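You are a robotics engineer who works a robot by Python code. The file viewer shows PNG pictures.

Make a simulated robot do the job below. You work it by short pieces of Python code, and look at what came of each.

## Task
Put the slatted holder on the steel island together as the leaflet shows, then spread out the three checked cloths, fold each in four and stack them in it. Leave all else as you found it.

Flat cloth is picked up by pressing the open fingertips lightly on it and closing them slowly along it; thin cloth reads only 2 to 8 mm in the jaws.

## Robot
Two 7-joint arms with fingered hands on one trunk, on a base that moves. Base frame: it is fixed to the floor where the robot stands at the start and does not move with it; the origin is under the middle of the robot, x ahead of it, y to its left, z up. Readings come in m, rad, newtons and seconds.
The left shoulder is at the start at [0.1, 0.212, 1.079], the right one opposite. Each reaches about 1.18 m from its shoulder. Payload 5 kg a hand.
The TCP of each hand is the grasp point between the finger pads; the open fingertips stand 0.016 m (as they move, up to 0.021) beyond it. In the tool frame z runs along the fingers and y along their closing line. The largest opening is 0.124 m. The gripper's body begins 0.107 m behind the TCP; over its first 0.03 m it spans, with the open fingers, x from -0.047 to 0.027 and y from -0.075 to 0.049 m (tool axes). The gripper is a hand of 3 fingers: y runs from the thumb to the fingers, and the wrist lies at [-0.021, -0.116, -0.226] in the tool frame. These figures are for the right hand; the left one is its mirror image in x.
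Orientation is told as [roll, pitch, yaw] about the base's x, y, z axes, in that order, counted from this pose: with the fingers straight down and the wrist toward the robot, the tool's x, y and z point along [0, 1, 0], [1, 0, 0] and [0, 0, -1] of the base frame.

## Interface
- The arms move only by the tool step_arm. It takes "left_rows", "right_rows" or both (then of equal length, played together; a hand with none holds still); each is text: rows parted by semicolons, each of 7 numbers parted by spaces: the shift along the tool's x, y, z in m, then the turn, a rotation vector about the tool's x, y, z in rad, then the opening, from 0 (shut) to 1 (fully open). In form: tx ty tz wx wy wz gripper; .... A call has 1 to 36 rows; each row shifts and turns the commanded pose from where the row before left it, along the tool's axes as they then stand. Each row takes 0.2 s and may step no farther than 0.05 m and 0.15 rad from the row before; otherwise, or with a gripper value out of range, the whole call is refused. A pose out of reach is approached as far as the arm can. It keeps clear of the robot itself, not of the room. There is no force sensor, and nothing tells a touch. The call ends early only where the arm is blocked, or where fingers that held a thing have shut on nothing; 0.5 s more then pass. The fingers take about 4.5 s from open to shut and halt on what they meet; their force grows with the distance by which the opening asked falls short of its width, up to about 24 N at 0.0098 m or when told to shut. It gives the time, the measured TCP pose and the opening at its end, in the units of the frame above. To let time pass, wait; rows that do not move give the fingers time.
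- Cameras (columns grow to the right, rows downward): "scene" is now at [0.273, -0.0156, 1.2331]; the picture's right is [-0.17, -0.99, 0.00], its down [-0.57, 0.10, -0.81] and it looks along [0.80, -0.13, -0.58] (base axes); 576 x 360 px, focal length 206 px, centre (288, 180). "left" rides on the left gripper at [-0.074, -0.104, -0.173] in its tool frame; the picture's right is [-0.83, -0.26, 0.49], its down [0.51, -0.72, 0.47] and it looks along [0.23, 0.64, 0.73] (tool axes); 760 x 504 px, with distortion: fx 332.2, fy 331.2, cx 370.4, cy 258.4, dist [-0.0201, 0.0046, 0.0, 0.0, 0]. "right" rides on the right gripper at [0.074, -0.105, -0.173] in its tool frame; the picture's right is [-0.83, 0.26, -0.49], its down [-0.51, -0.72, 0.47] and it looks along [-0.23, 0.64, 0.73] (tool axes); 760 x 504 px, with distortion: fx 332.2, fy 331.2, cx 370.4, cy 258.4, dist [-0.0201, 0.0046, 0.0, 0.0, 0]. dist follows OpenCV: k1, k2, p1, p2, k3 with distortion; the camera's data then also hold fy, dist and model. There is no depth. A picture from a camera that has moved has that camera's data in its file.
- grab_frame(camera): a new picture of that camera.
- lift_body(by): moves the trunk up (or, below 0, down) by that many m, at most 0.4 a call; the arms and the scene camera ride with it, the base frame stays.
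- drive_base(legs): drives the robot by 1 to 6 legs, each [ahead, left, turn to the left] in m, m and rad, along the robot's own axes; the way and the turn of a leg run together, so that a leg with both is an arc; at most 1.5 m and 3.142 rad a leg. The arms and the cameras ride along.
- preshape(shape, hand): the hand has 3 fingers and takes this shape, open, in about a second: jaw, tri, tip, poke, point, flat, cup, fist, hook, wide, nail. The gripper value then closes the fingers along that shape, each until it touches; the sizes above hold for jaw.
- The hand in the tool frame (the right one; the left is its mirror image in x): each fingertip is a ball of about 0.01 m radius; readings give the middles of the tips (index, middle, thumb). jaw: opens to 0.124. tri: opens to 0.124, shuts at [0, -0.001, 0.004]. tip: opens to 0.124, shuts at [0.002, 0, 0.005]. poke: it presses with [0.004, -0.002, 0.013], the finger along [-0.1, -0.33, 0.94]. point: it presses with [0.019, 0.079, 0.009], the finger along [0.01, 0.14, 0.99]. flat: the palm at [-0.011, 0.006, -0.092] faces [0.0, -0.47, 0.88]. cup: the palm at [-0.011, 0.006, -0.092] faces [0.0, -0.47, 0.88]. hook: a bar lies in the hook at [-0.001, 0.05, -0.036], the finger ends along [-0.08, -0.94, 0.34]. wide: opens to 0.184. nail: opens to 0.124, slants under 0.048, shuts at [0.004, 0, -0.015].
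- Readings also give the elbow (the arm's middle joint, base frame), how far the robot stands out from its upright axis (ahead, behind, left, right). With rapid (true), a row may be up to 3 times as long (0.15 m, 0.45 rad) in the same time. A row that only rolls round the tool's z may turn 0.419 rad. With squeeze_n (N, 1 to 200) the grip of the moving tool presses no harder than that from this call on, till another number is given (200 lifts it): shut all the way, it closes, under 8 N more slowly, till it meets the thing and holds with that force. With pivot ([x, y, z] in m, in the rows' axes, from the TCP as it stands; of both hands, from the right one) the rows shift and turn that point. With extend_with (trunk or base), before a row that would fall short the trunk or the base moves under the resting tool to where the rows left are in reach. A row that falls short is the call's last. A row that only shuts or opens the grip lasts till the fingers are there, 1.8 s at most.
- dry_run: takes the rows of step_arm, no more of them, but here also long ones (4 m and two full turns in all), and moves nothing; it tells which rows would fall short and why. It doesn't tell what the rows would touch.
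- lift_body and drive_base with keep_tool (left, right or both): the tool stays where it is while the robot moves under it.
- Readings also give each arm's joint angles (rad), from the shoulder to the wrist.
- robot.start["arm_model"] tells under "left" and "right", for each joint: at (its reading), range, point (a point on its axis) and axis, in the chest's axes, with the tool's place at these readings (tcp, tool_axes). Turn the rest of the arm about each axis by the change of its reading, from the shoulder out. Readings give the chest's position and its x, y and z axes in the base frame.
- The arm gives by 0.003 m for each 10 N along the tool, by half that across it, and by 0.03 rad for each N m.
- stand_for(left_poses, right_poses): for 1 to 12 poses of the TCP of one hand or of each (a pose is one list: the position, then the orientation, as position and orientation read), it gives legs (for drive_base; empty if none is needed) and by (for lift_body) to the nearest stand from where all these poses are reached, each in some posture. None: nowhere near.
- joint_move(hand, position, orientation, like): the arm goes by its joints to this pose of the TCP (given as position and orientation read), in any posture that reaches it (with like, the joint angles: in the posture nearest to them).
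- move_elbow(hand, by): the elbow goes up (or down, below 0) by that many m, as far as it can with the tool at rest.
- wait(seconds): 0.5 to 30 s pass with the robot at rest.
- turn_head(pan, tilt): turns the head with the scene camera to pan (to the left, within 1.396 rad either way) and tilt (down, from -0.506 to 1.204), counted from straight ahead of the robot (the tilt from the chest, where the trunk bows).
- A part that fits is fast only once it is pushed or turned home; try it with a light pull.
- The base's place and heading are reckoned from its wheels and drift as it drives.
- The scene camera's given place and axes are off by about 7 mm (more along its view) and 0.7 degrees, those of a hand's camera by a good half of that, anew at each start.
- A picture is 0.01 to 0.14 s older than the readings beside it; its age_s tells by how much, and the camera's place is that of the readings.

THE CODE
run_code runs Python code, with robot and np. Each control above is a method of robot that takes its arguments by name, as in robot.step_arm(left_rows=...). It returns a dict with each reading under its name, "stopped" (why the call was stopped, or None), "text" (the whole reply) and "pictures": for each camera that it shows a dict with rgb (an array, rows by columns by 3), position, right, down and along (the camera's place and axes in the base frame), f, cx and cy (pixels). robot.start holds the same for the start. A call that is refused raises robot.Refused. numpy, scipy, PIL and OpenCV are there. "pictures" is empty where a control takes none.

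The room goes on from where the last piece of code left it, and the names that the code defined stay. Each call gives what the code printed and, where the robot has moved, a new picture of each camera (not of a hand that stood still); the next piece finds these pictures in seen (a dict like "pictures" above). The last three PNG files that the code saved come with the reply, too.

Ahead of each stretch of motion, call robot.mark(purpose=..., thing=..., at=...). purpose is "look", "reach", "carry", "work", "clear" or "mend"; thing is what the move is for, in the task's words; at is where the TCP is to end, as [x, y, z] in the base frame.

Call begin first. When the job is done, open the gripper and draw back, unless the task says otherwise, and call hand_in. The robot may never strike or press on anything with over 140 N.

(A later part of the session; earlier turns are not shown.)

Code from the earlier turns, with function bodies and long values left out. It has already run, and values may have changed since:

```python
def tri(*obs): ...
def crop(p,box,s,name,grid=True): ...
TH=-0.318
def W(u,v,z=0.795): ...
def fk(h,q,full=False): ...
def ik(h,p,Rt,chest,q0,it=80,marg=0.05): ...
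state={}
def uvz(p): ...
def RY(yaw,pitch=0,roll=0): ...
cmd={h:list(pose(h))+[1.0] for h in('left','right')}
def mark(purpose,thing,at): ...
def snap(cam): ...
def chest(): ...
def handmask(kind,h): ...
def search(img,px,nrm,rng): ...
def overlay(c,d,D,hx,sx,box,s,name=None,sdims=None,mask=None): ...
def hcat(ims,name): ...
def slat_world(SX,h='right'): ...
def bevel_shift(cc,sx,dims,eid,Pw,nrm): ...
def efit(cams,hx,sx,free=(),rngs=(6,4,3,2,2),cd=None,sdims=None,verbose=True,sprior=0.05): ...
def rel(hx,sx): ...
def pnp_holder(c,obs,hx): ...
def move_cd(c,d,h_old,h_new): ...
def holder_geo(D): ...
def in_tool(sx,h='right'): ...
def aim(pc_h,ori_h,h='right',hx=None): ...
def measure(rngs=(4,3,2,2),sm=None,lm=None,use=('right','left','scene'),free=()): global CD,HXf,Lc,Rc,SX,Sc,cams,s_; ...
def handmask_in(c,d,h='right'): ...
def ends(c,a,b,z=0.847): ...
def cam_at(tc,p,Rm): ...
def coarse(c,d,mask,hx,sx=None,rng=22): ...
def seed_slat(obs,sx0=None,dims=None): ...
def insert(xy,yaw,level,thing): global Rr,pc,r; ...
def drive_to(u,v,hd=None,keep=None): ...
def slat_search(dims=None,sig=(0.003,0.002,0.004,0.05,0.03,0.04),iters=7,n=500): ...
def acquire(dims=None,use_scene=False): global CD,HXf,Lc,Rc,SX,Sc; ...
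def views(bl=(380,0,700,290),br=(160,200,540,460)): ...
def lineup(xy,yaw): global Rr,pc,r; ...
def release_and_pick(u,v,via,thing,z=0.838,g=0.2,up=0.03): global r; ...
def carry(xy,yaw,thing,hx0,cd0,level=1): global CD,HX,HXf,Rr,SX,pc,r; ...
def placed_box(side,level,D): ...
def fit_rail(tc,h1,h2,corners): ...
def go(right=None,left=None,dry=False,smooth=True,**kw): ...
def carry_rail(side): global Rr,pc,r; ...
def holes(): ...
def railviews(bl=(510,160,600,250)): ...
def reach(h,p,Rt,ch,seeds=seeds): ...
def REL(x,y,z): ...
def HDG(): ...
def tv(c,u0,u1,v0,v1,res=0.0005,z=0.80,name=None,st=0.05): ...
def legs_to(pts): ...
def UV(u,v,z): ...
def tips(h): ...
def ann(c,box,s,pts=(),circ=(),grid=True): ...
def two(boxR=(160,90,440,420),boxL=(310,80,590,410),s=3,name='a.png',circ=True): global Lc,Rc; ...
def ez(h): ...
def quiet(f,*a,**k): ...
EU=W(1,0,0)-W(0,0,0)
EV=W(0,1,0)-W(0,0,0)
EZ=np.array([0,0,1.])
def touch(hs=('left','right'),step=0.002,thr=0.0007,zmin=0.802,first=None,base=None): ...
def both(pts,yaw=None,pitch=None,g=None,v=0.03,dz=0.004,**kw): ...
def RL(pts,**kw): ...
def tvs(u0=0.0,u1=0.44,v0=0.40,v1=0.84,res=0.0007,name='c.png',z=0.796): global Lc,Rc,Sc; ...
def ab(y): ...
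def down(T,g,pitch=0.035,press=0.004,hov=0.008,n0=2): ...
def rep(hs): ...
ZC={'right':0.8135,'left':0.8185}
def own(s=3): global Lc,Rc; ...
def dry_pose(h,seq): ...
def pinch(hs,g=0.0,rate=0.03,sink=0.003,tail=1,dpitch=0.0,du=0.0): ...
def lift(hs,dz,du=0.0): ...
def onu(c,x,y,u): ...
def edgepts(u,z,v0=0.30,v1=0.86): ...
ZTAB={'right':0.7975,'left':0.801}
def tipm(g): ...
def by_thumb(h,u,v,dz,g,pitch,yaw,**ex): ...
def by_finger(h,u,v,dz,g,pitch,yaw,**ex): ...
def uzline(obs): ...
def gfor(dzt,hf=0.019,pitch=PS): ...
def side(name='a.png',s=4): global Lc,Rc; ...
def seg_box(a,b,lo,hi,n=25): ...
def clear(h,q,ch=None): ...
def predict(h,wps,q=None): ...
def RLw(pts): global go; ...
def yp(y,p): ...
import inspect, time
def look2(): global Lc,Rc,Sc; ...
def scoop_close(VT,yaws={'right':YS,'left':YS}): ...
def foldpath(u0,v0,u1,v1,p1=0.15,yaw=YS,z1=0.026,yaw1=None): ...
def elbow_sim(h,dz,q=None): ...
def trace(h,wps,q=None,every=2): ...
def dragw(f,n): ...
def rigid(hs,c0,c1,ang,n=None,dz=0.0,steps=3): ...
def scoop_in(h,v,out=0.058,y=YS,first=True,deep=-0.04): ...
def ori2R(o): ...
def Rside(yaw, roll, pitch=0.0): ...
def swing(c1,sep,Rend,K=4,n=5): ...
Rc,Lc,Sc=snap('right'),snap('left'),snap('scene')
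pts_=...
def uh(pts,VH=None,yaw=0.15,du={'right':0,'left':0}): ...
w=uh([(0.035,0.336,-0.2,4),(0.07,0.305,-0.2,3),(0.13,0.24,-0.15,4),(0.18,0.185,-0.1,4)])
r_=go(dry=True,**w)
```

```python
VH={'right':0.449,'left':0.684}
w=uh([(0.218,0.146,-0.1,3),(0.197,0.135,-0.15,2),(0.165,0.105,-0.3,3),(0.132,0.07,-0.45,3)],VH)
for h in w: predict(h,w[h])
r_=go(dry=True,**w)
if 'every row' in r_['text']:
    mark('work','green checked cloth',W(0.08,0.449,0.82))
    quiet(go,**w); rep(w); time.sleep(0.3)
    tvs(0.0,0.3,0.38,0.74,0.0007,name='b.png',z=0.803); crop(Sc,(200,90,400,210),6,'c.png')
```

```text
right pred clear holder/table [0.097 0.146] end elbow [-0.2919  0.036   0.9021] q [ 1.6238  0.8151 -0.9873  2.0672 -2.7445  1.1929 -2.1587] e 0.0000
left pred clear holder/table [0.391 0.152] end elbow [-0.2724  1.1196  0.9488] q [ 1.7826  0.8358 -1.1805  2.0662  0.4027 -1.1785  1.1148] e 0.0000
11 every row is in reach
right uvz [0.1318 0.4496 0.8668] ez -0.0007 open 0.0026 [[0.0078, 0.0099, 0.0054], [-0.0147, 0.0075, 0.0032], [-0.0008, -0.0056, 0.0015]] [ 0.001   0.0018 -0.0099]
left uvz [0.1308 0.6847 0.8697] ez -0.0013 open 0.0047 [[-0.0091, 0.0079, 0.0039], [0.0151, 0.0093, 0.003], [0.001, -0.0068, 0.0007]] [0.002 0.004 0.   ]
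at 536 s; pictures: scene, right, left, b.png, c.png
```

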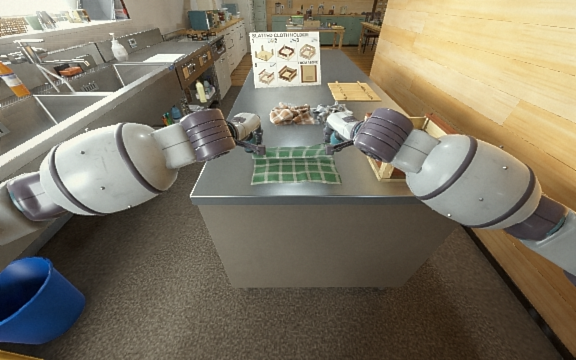

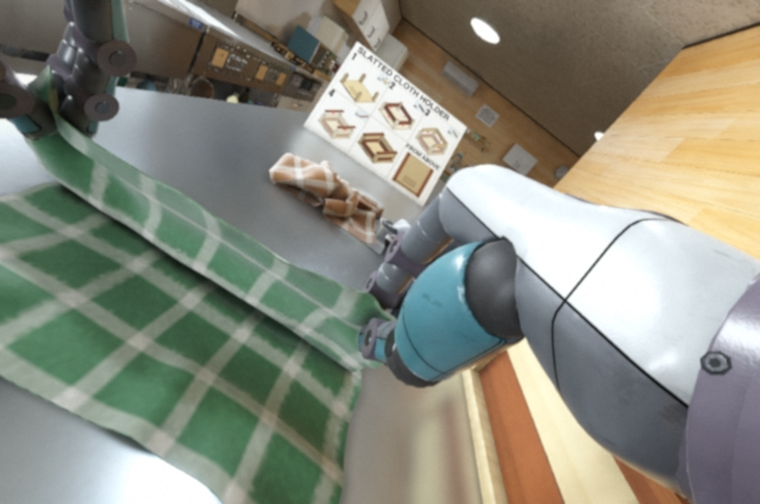

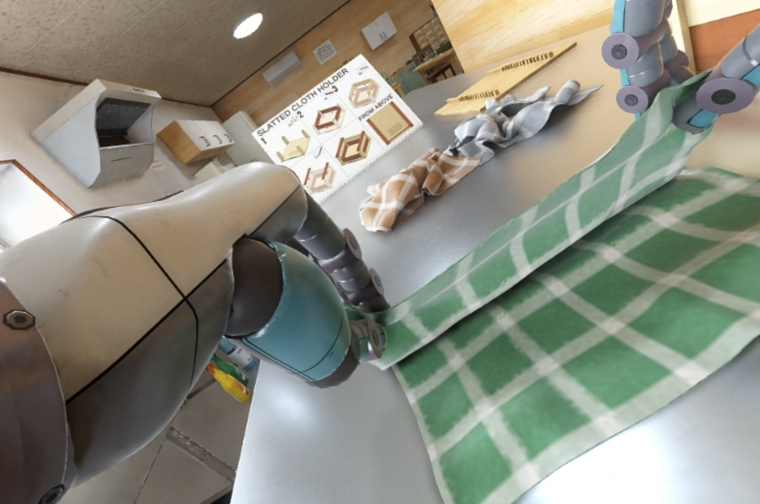

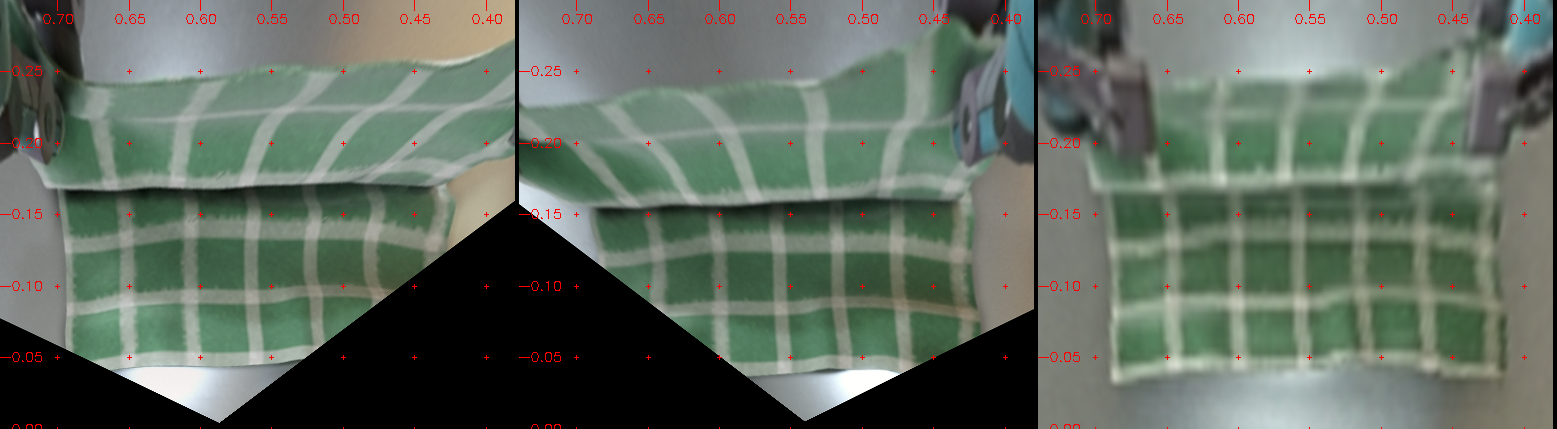

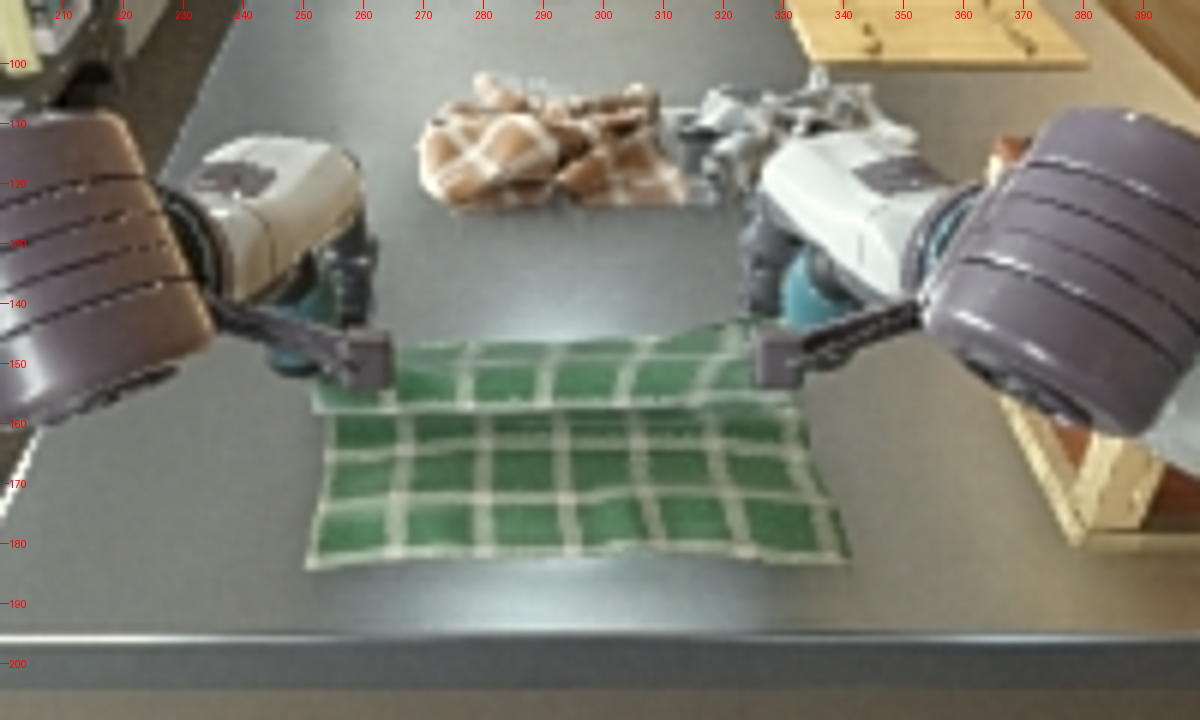

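```python
w=uh([(0.113,0.068,-0.52,3),(0.09,0.046,-0.62,3),(0.067,0.026,-0.7,3)],VH,yaw=0.22)
for h in w: predict(h,w[h])
r_=go(dry=True,**w)
if 'every row' in r_['text']:
    quiet(go,**w); rep(w); time.sleep(0.3)
    tvs(0.0,0.3,0.38,0.74,0.0007,name='b.png',z=0.803); crop(Sc,(200,110,400,210),6,'c.png')
```

```text
right pred clear holder/table [0.092 0.094] end elbow [-0.4608  0.2225  0.6384] q [ 0.8569  0.313  -0.1618  2.2312 -2.8423  1.0205 -2.982 ] e 0.0216
left pred clear holder/table [0.395 0.098] end elbow [-0.3443  1.1561  0.8963] q [ 1.5364  0.9464 -1.1794  2.2483 -0.0782 -1.0317  1.3158] e 0.0000
9 right hand would fall short: row 7, 8, 9 (row 7: joint 5, 7 at its end (1 is at the shoulder); short by 0.011 m and 0.052 rad; another posture of the arm reaches the last pose; with extend_with the robot looks for a place from which the rows are in reach)
left fingertips at the last pose, as now bent (base frame): [[0.916, 0.417, 0.828], [0.928, 0.437, 0.829], [0.91, 0.432, 0.82]]
right fingertips at the last pose, as now bent (base frame): [[0.85, 0.207, 0.825], [0.845, 0.184, 0.825], [0.835, 0.199, 0.817]]
at 536 s; pictures: scene
```

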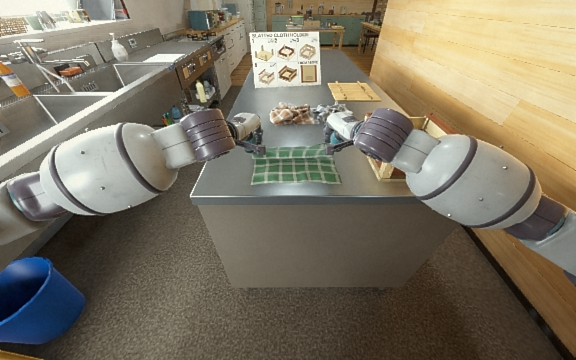

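```python
w=uh([(0.113,0.068,-0.48,3),(0.09,0.046,-0.55,3),(0.067,0.026,-0.62,3)],VH,yaw=0.35)
for h in w: predict(h,w[h])
r_=go(dry=True,**w)
if 'every row' in r_['text']:
    quiet(go,**w); rep(w); time.sleep(0.3)
    tvs(0.0,0.3,0.38,0.74,0.0007,name='b.png',z=0.803); crop(Sc,(200,110,400,210),6,'c.png')
```

```text
right pred clear holder/table [0.078 0.097] end elbow [-0.4072  0.0409  0.7758] q [ 1.1104  0.7819 -0.5752  2.214  -2.8423  0.9218 -2.4647] e 0.0002
left pred clear holder/table [0.401 0.1  ] end elbow [-0.3504  1.1686  0.9148] q [ 1.5704  0.9876 -1.1567  2.2188  0.1366 -0.8788  1.1739] e 0.0000
9 every row is in reach
right uvz [0.067  0.4484 0.8225] ez -0.0010 open 0.0025 [[0.0078, 0.0099, 0.0054], [-0.0147, 0.0075, 0.0032], [-0.0008, -0.0056, 0.0015]] [ 0.004   0.0014 -0.009 ]
left uvz [0.0657 0.6844 0.8258] ez -0.0012 open 0.0047 [[-0.0099, 0.0097, 0.0037], [0.0151, 0.0093, 0.003], [0.001, -0.0068, 0.0007]] [ 0.004  -0.0026  0.0008]
at 538 s; pictures: scene, right, left, b.png, c.png
```

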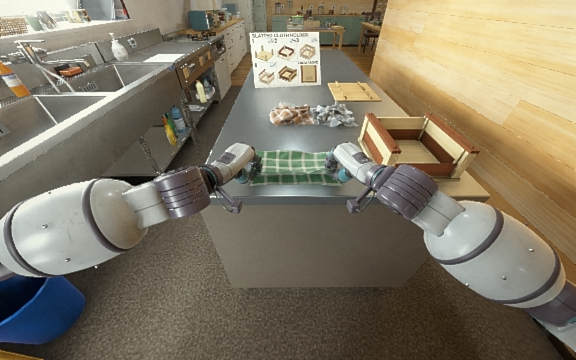

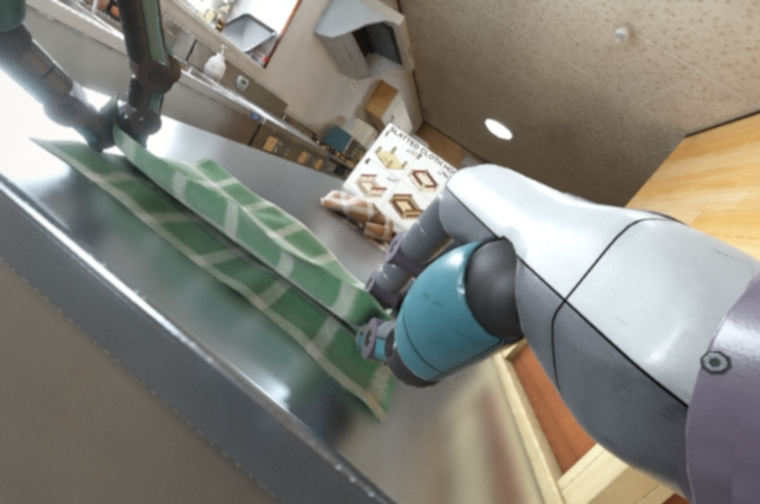

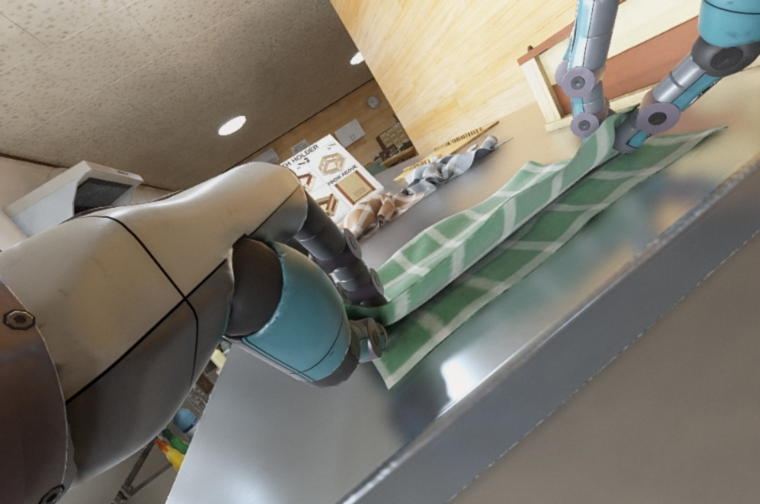

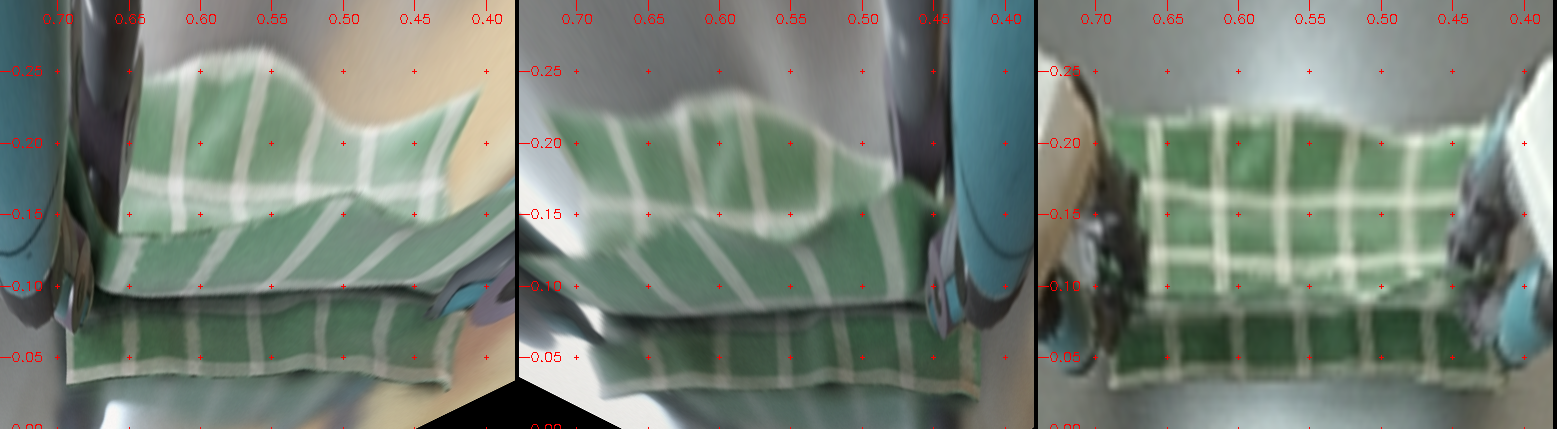

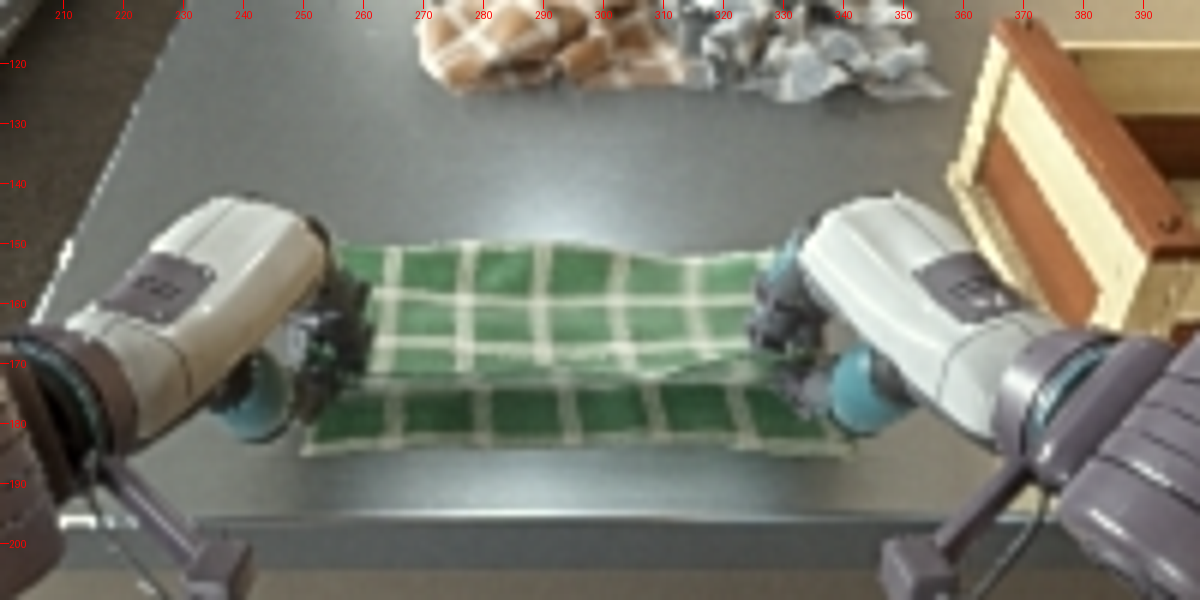

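```python
def rel_toward(VH,ut,pt=-0.62,yaw=0.35):
    w={}
    for h,v in VH.items():
        s=1 if h=='right' else -1
        w[h]=[dict(p=cmd[h][0]+0.004*EZ,g=0.14,n=1),dict(n=2),by_thumb(h,ut-0.012,v-s*0.006,0.021,0.27,pt,yaw,n=3),by_thumb(h,ut-0.045,v-s*0.012,0.022,0.38,pt,yaw,n=4),by_thumb(h,ut-0.075,v-s*0.02,0.06,0.5,pt+0.15,yaw,n=4)]
    return w
w=rel_toward(VH,0.058)
r_=go(dry=True,smooth=False,**w)
if 'every row' in r_['text']:
    mark('clear','green checked cloth',w['right'][-1]['p'])
    quiet(go,smooth=False,**w); rep(w); time.sleep(0.3)
    tvs(0.0,0.3,0.38,0.74,0.0007,name='b.png',z=0.803); crop(Sc,(200,110,400,210),6,'c.png')
```

```text
14 every row is in reach
right uvz [0.017  0.4385 0.8778] ez -0.0011 open 0.0585 [[0.0085, 0.04, 0.005], [-0.0152, 0.0399, 0.0049], [0.0005, -0.0417, 0.0036]] [ 0.003  -0.0034 -0.0071]
left uvz [0.0166 0.6947 0.8802] ez -0.0022 open 0.0591 [[-0.0088, 0.04, 0.0053], [0.0161, 0.0399, 0.0049], [-0.0002, -0.0403, 0.0026]] [0.006  0.0045 0.0009]
at 541 s; pictures: scene, right, left, b.png, c.png
```

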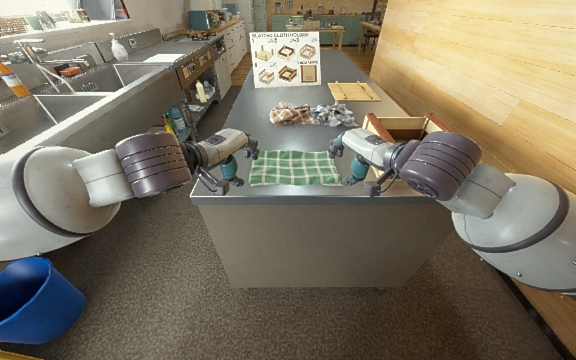

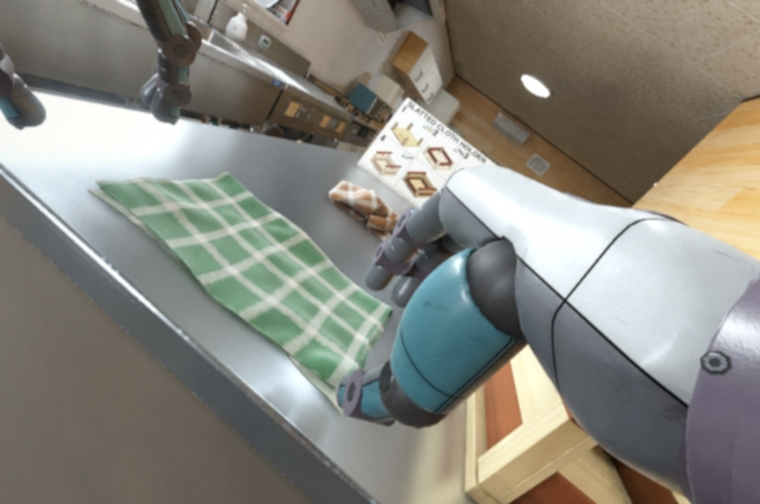

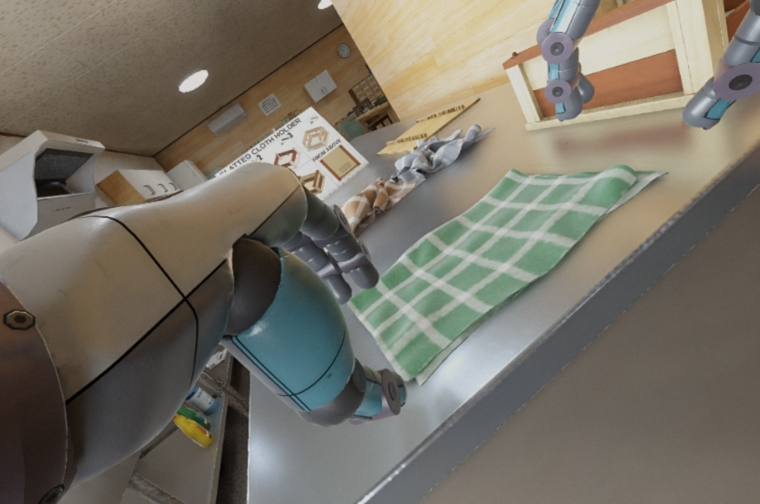

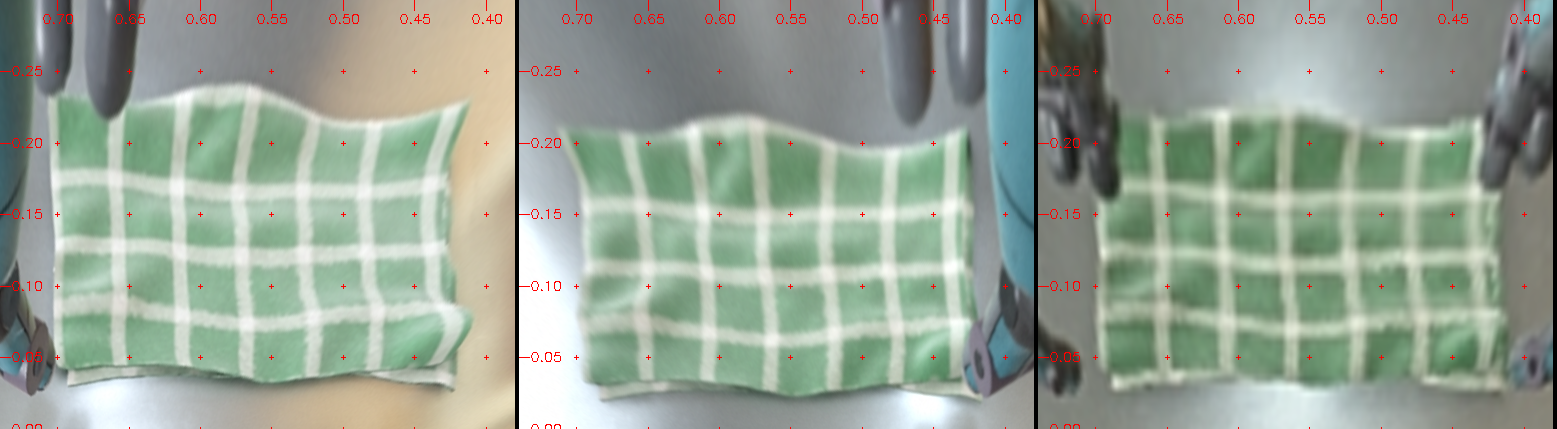

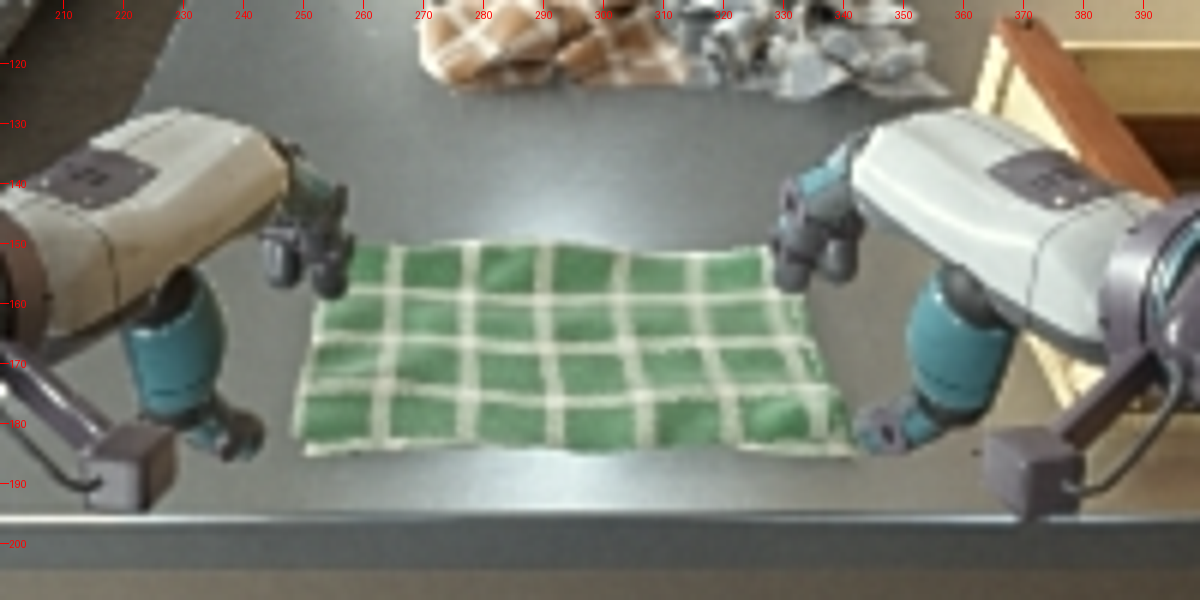

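```python
qr=np.array(state['right_joint angles']); ql=np.array(state['left_joint angles']); print(qr,ql)
Ph=W(0.119,0.5585,0.92); Rh=RY(TH+np.pi/2,0.0)
qb,e,el=ik('right',Ph,Rh,chest(),np.array([2.15,0.55,-1.4,1.35,1.7,-1.2,-0.8]),marg=0.03); print(qb,e,uvz(el),clear('right',qb))
cp,cR=chest()
for f in np.linspace(0,1,11):
    q=qr*(1-f)+qb*f; p,Rt=fk('right',q); print(round(f,1),uvz(cR@p+cp).round(3),(np.array([EU,EV,EZ])@cR@Rt[:,2]).round(2),clear('right',q))
Sc=snap('scene'); crop(Sc,(340,100,490,200),8,'a.png')
```

```text
[ 1.309  0.906 -0.648  2.334 -2.609  1.157 -2.398] [ 1.723  1.042 -1.141  2.339  0.48  -1.065  1.058]
[ 2.1435  0.5586 -1.3176  1.4321  1.9073 -1.2872 -0.7325] 0.00012311543637624908 [-0.1705  0.1394  1.0577] [np.float64(0.122), np.float64(0.214)]
0.0 [0.017 0.438 0.878] [ 0.42  0.15 -0.89] [np.float64(0.15), np.float64(0.183)]
0.1 [-0.019  0.544  0.898] [ 0.07  0.61 -0.79] [np.float64(0.144), np.float64(0.175)]
0.2 [-0.045  0.609  0.976] [-0.24  0.89 -0.39] [np.float64(0.122), np.float64(0.162)]
0.3 [-0.025  0.626  1.077] [-0.33  0.93  0.17] [np.float64(0.101), np.float64(0.149)]
0.4 [0.048 0.605 1.157] [-0.12  0.75  0.65] [np.float64(0.085), np.float64(0.141)]
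0.5 [0.153 0.566 1.179] [0.31 0.46 0.83] [np.float64(0.074), np.float64(0.136)]
0.6 [0.249 0.53  1.137] [0.75 0.17 0.64] [np.float64(0.07), np.float64(0.137)]
0.7 [0.3   0.513 1.05 ] [ 0.99 -0.03  0.15] [np.float64(0.073), np.float64(0.147)]
0.8 [0.286 0.517 0.96 ] [ 0.9  -0.1  -0.42] [np.float64(0.083), np.float64(0.164)]
0.9 [0.217 0.537 0.909] [ 0.52 -0.07 -0.85] [np.float64(0.1), np.float64(0.187)]
1.0 [0.119 0.558 0.92 ] [-0. -0. -1.] [np.float64(0.122), np.float64(0.214)]
at 541 s; pictures: a.png
```

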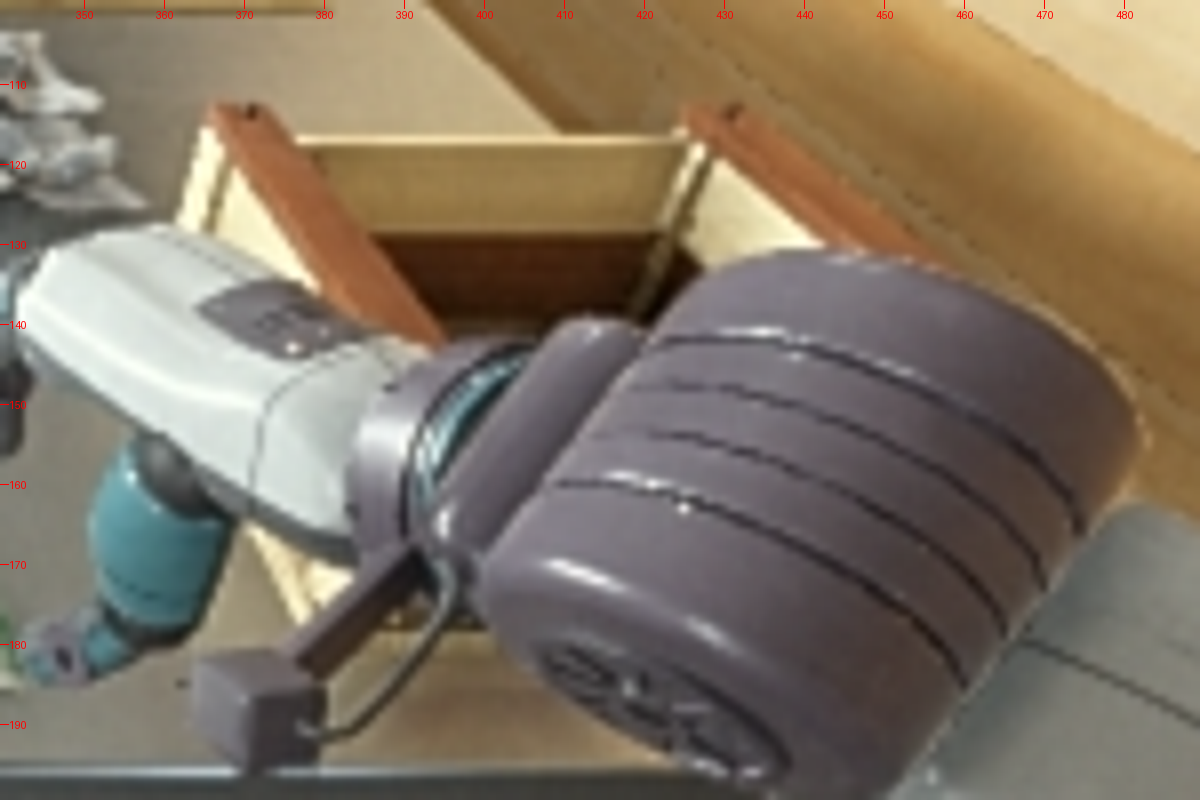

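```python
for yw in (-np.pi/2,):
    wr=[dict(p=W(0.07,0.5,0.93),R=RY(TH-0.5,-0.1),g=0.7),dict(p=W(0.119,0.5585,0.87),R=RY(TH+yw,0.0)),dict(p=W(0.119,0.5585,0.815))]
    trace('right',wr,every=3); go(right=wr,dry=True)
    wl=[dict(p=W(0.07,0.65,0.92),R=RY(TH-0.9,-0.1),g=0.7),dict(p=W(0.119,0.5585,0.87),R=RY(TH+yw,0.0)),dict(p=W(0.119,0.5585,0.815))]
    predict('left',wl); go(left=wl,dry=True)
```

```text
0 [0.023 0.448 0.885] [np.float64(0.311), np.float64(0.252), np.float64(0.212)] el [-0.35  0.03  0.84] wr [-0.16  0.38  1.04] [ 1.36  0.82 -0.67  2.33 -2.66  1.33 -2.32]
3 [0.043 0.47  0.904] [np.float64(0.243), np.float64(0.229), np.float64(0.247)] el [-0.26  0.11  0.84] wr [-0.13  0.45  1.09] [ 1.52  0.61 -0.74  2.23 -2.76  1.77 -2.14]
6 [0.063 0.492 0.923] [np.float64(0.202), np.float64(0.202), np.float64(0.29)] el [-0.19  0.13  0.95] wr [-0.08  0.52  1.13] [ 1.87  0.57 -1.05  2.06 -2.56  1.99 -1.74]
9 [0.08  0.512 0.918] [np.float64(0.233), np.float64(0.233), np.float64(0.319)] el [-0.16  0.16  1.08] wr [-0.04  0.58  1.13] [ 2.21  0.51 -1.45  1.88 -2.23  1.99 -1.25]
12 [0.095 0.53  0.899] [np.float64(0.251), np.float64(0.251), np.float64(0.34)] el [-0.14  0.21  1.14] wr [0.01 0.63 1.12] [ 2.35  0.39 -1.66  1.7  -1.98  1.99 -0.89]
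15 [0.111 0.549 0.88 ] [np.float64(0.263), np.float64(0.263), np.float64(0.36)] el [-0.13  0.27  1.16] wr [0.07 0.66 1.1 ] [ 2.4   0.27 -1.78  1.49 -1.75  1.99 -0.61]
18 [0.119 0.558 0.815] [np.float64(0.229), np.float64(0.229), np.float64(0.351)] el [-0.12  0.3   1.12] wr [0.1  0.67 1.04] [ 2.33  0.21 -1.82  1.37 -1.69  1.95 -0.47]
19 every row is in reach
left pred clear holder/table [0.301 0.132] end elbow [-0.1672  0.9884  0.9852] q [ 1.9737  0.5052 -1.2751  1.4267  1.7612 -1.221  -0.7405] e 0.0000
13 every row is in reach
at 541 s; pictures: scene
```

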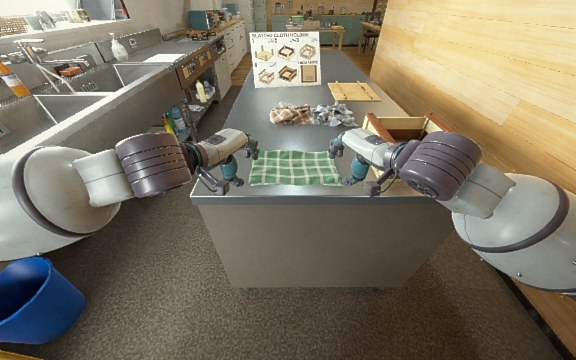

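```python
CS=(0.1195,0.5585); g0=0.62
Rp=RY(TH-np.pi/2,0.02)
w={'right':[dict(p=W(0.06,0.49,0.92),R=RY(TH-0.35,-0.2),g=0.58,n=6),dict(p=W(CS[0]+0.002,CS[1],0.87),R=Rp,g=g0,n=10),dict(p=W(CS[0]+0.002,CS[1],ZC['right']+0.012),n=3),dict(p=W(CS[0]+0.002,CS[1],ZC['right']+0.0),n=3)],
   'left':[dict(p=W(-0.04,0.84,0.92),R=RY(TH-0.3,-0.3),n=6),dict(p=W(-0.06,0.93,0.95),R=RY(TH-0.2,-0.2),n=6),dict(n=10)]}
r_=go(dry=True,**w)
if 'every row' in r_['text']:
    mark('reach','green checked cloth',w['right'][-1]['p'])
    quiet(go,**w); rep(['right']); print(np.array(state['right_joint angles']))
    tvs(0.0,0.3,0.38,0.74,0.0007,name='b.png',z=0.803)
```

```text
23 every row is in reach
right uvz [0.1211 0.5557 0.8147] ez 0.0012 open 0.0765 [[0.009, 0.0476, 0.0047], [-0.0158, 0.0467, 0.0053], [0.0, -0.0489, 0.004]] [-0.008  -0.0031 -0.0068]
[ 2.402  0.194 -1.944  1.368 -1.593  1.857 -0.48 ]
at 546 s; pictures: scene, right, left, b.png
```

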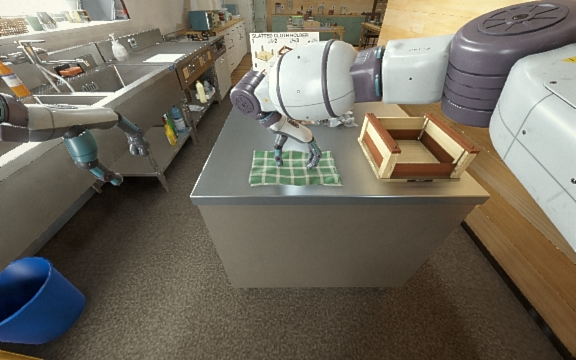

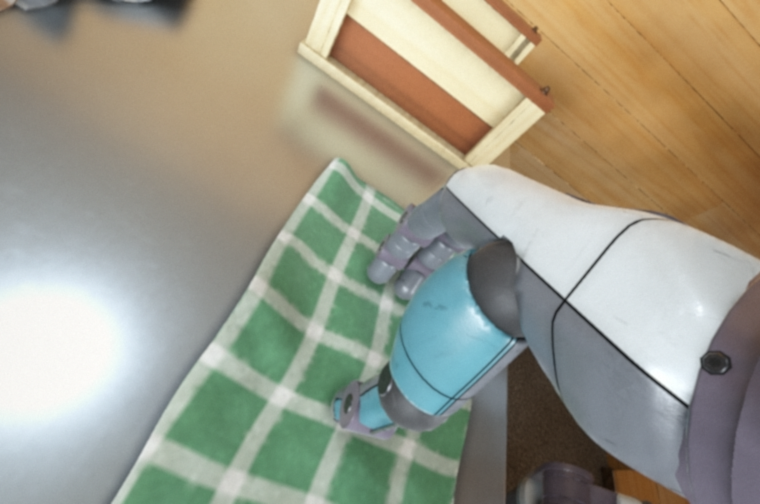

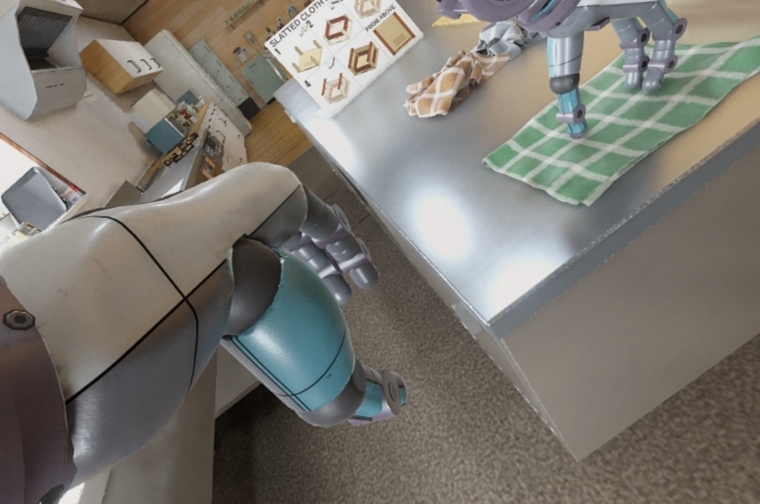

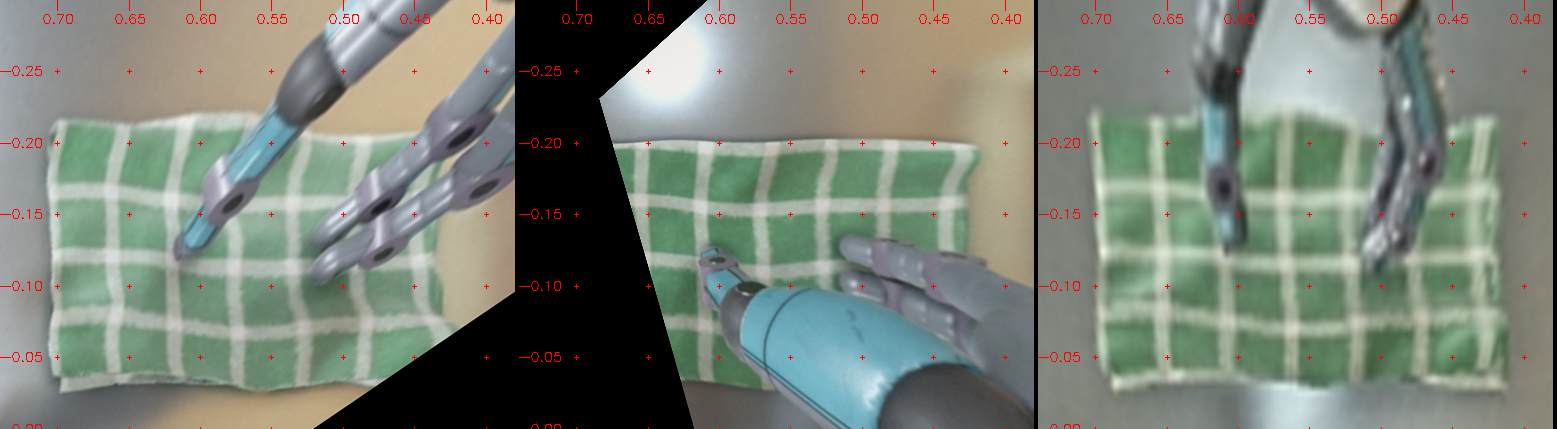

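```python
h='right'
wr=[dict(p=W(CS[0]+0.002,CS[1]+0.001,ZC[h]-0.004),R=RY(TH-np.pi/2,0.005),n=2)]
quiet(go,smooth=False,right=wr); rep([h])
try: quiet(go,smooth=False,right=[dict(g=0.36,n=8)])
except RuntimeError as e: print(e)
rep([h]); Rc,Lc,Sc=snap('right'),snap('left'),snap('scene'); crop(Sc,(230,130,360,200),9,'c.png'); crop(Lc,(470,10,760,220),4,'a.png')
```

```text
right uvz [0.1214 0.5566 0.8141] ez 0.0046 open 0.0757 [[0.0072, 0.0488, 0.0043], [-0.0155, 0.0495, 0.0049], [-0.0013, -0.0489, 0.0037]] [-0.01   -0.004  -0.0058]
right uvz [0.1214 0.5561 0.813 ] ez 0.0035 open 0.0354 [[0.009, 0.0236, 0.0047], [-0.0154, 0.0286, 0.0041], [0.001, -0.0209, 0.0024]] [-0.007  -0.002  -0.0058]
at 550 s; pictures: scene, right, c.png, a.png
```

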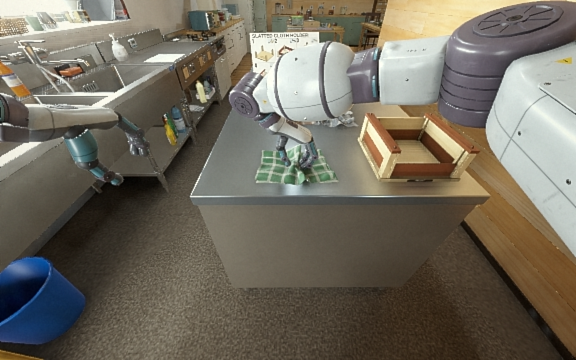

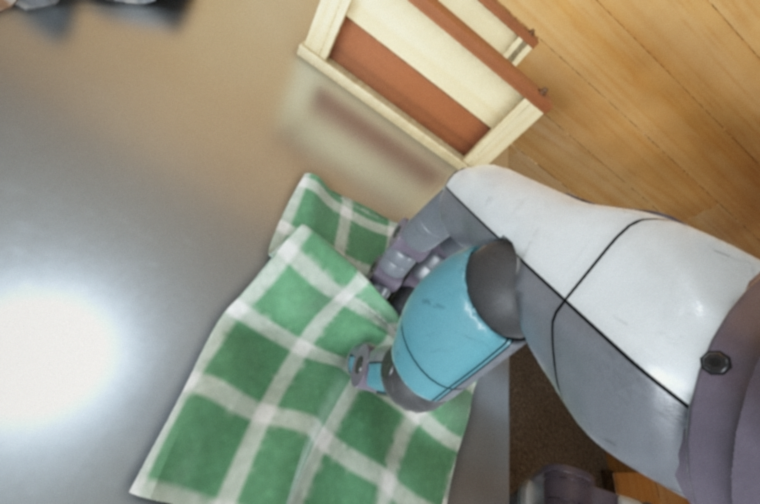

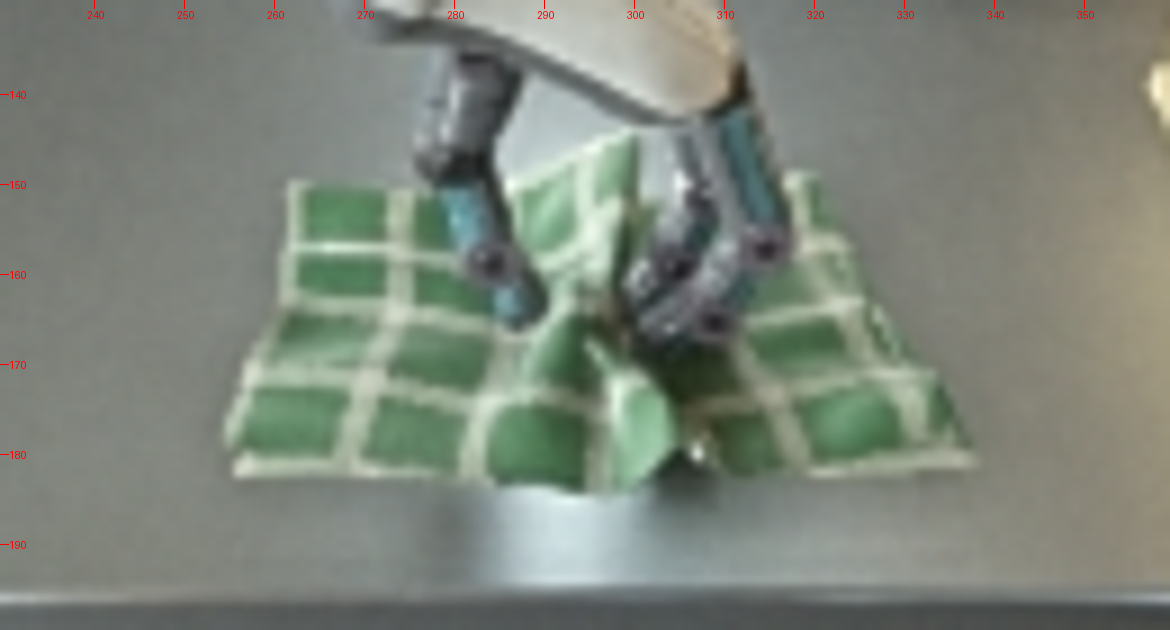

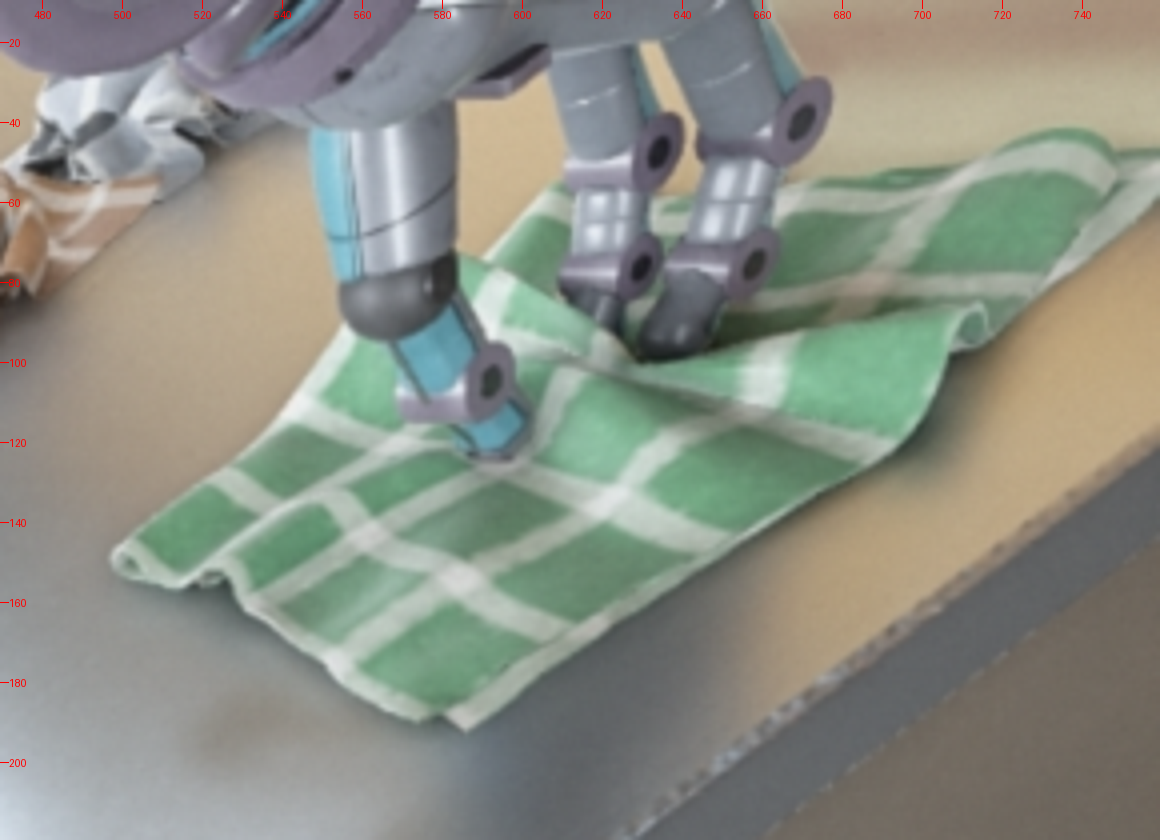

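```python
try: quiet(go,smooth=False,right=[dict(g=0.12,n=7),dict(g=0.0,n=1),dict(n=4)])
except RuntimeError as e: print(e)
rep([h]); Rc,Lc,Sc=snap('right'),snap('left'),snap('scene'); crop(Sc,(230,130,360,200),9,'c.png'); crop(Lc,(470,10,760,220),4,'a.png')
```

```text
right uvz [0.1214 0.5564 0.8129] ez 0.0034 open 0.0123 [[0.0089, 0.0138, 0.0042], [-0.0154, 0.0139, 0.0028], [0.0016, -0.0066, 0.0004]] [-0.005  -0.002  -0.0058]
at 553 s; pictures: scene, right, c.png, a.png
```

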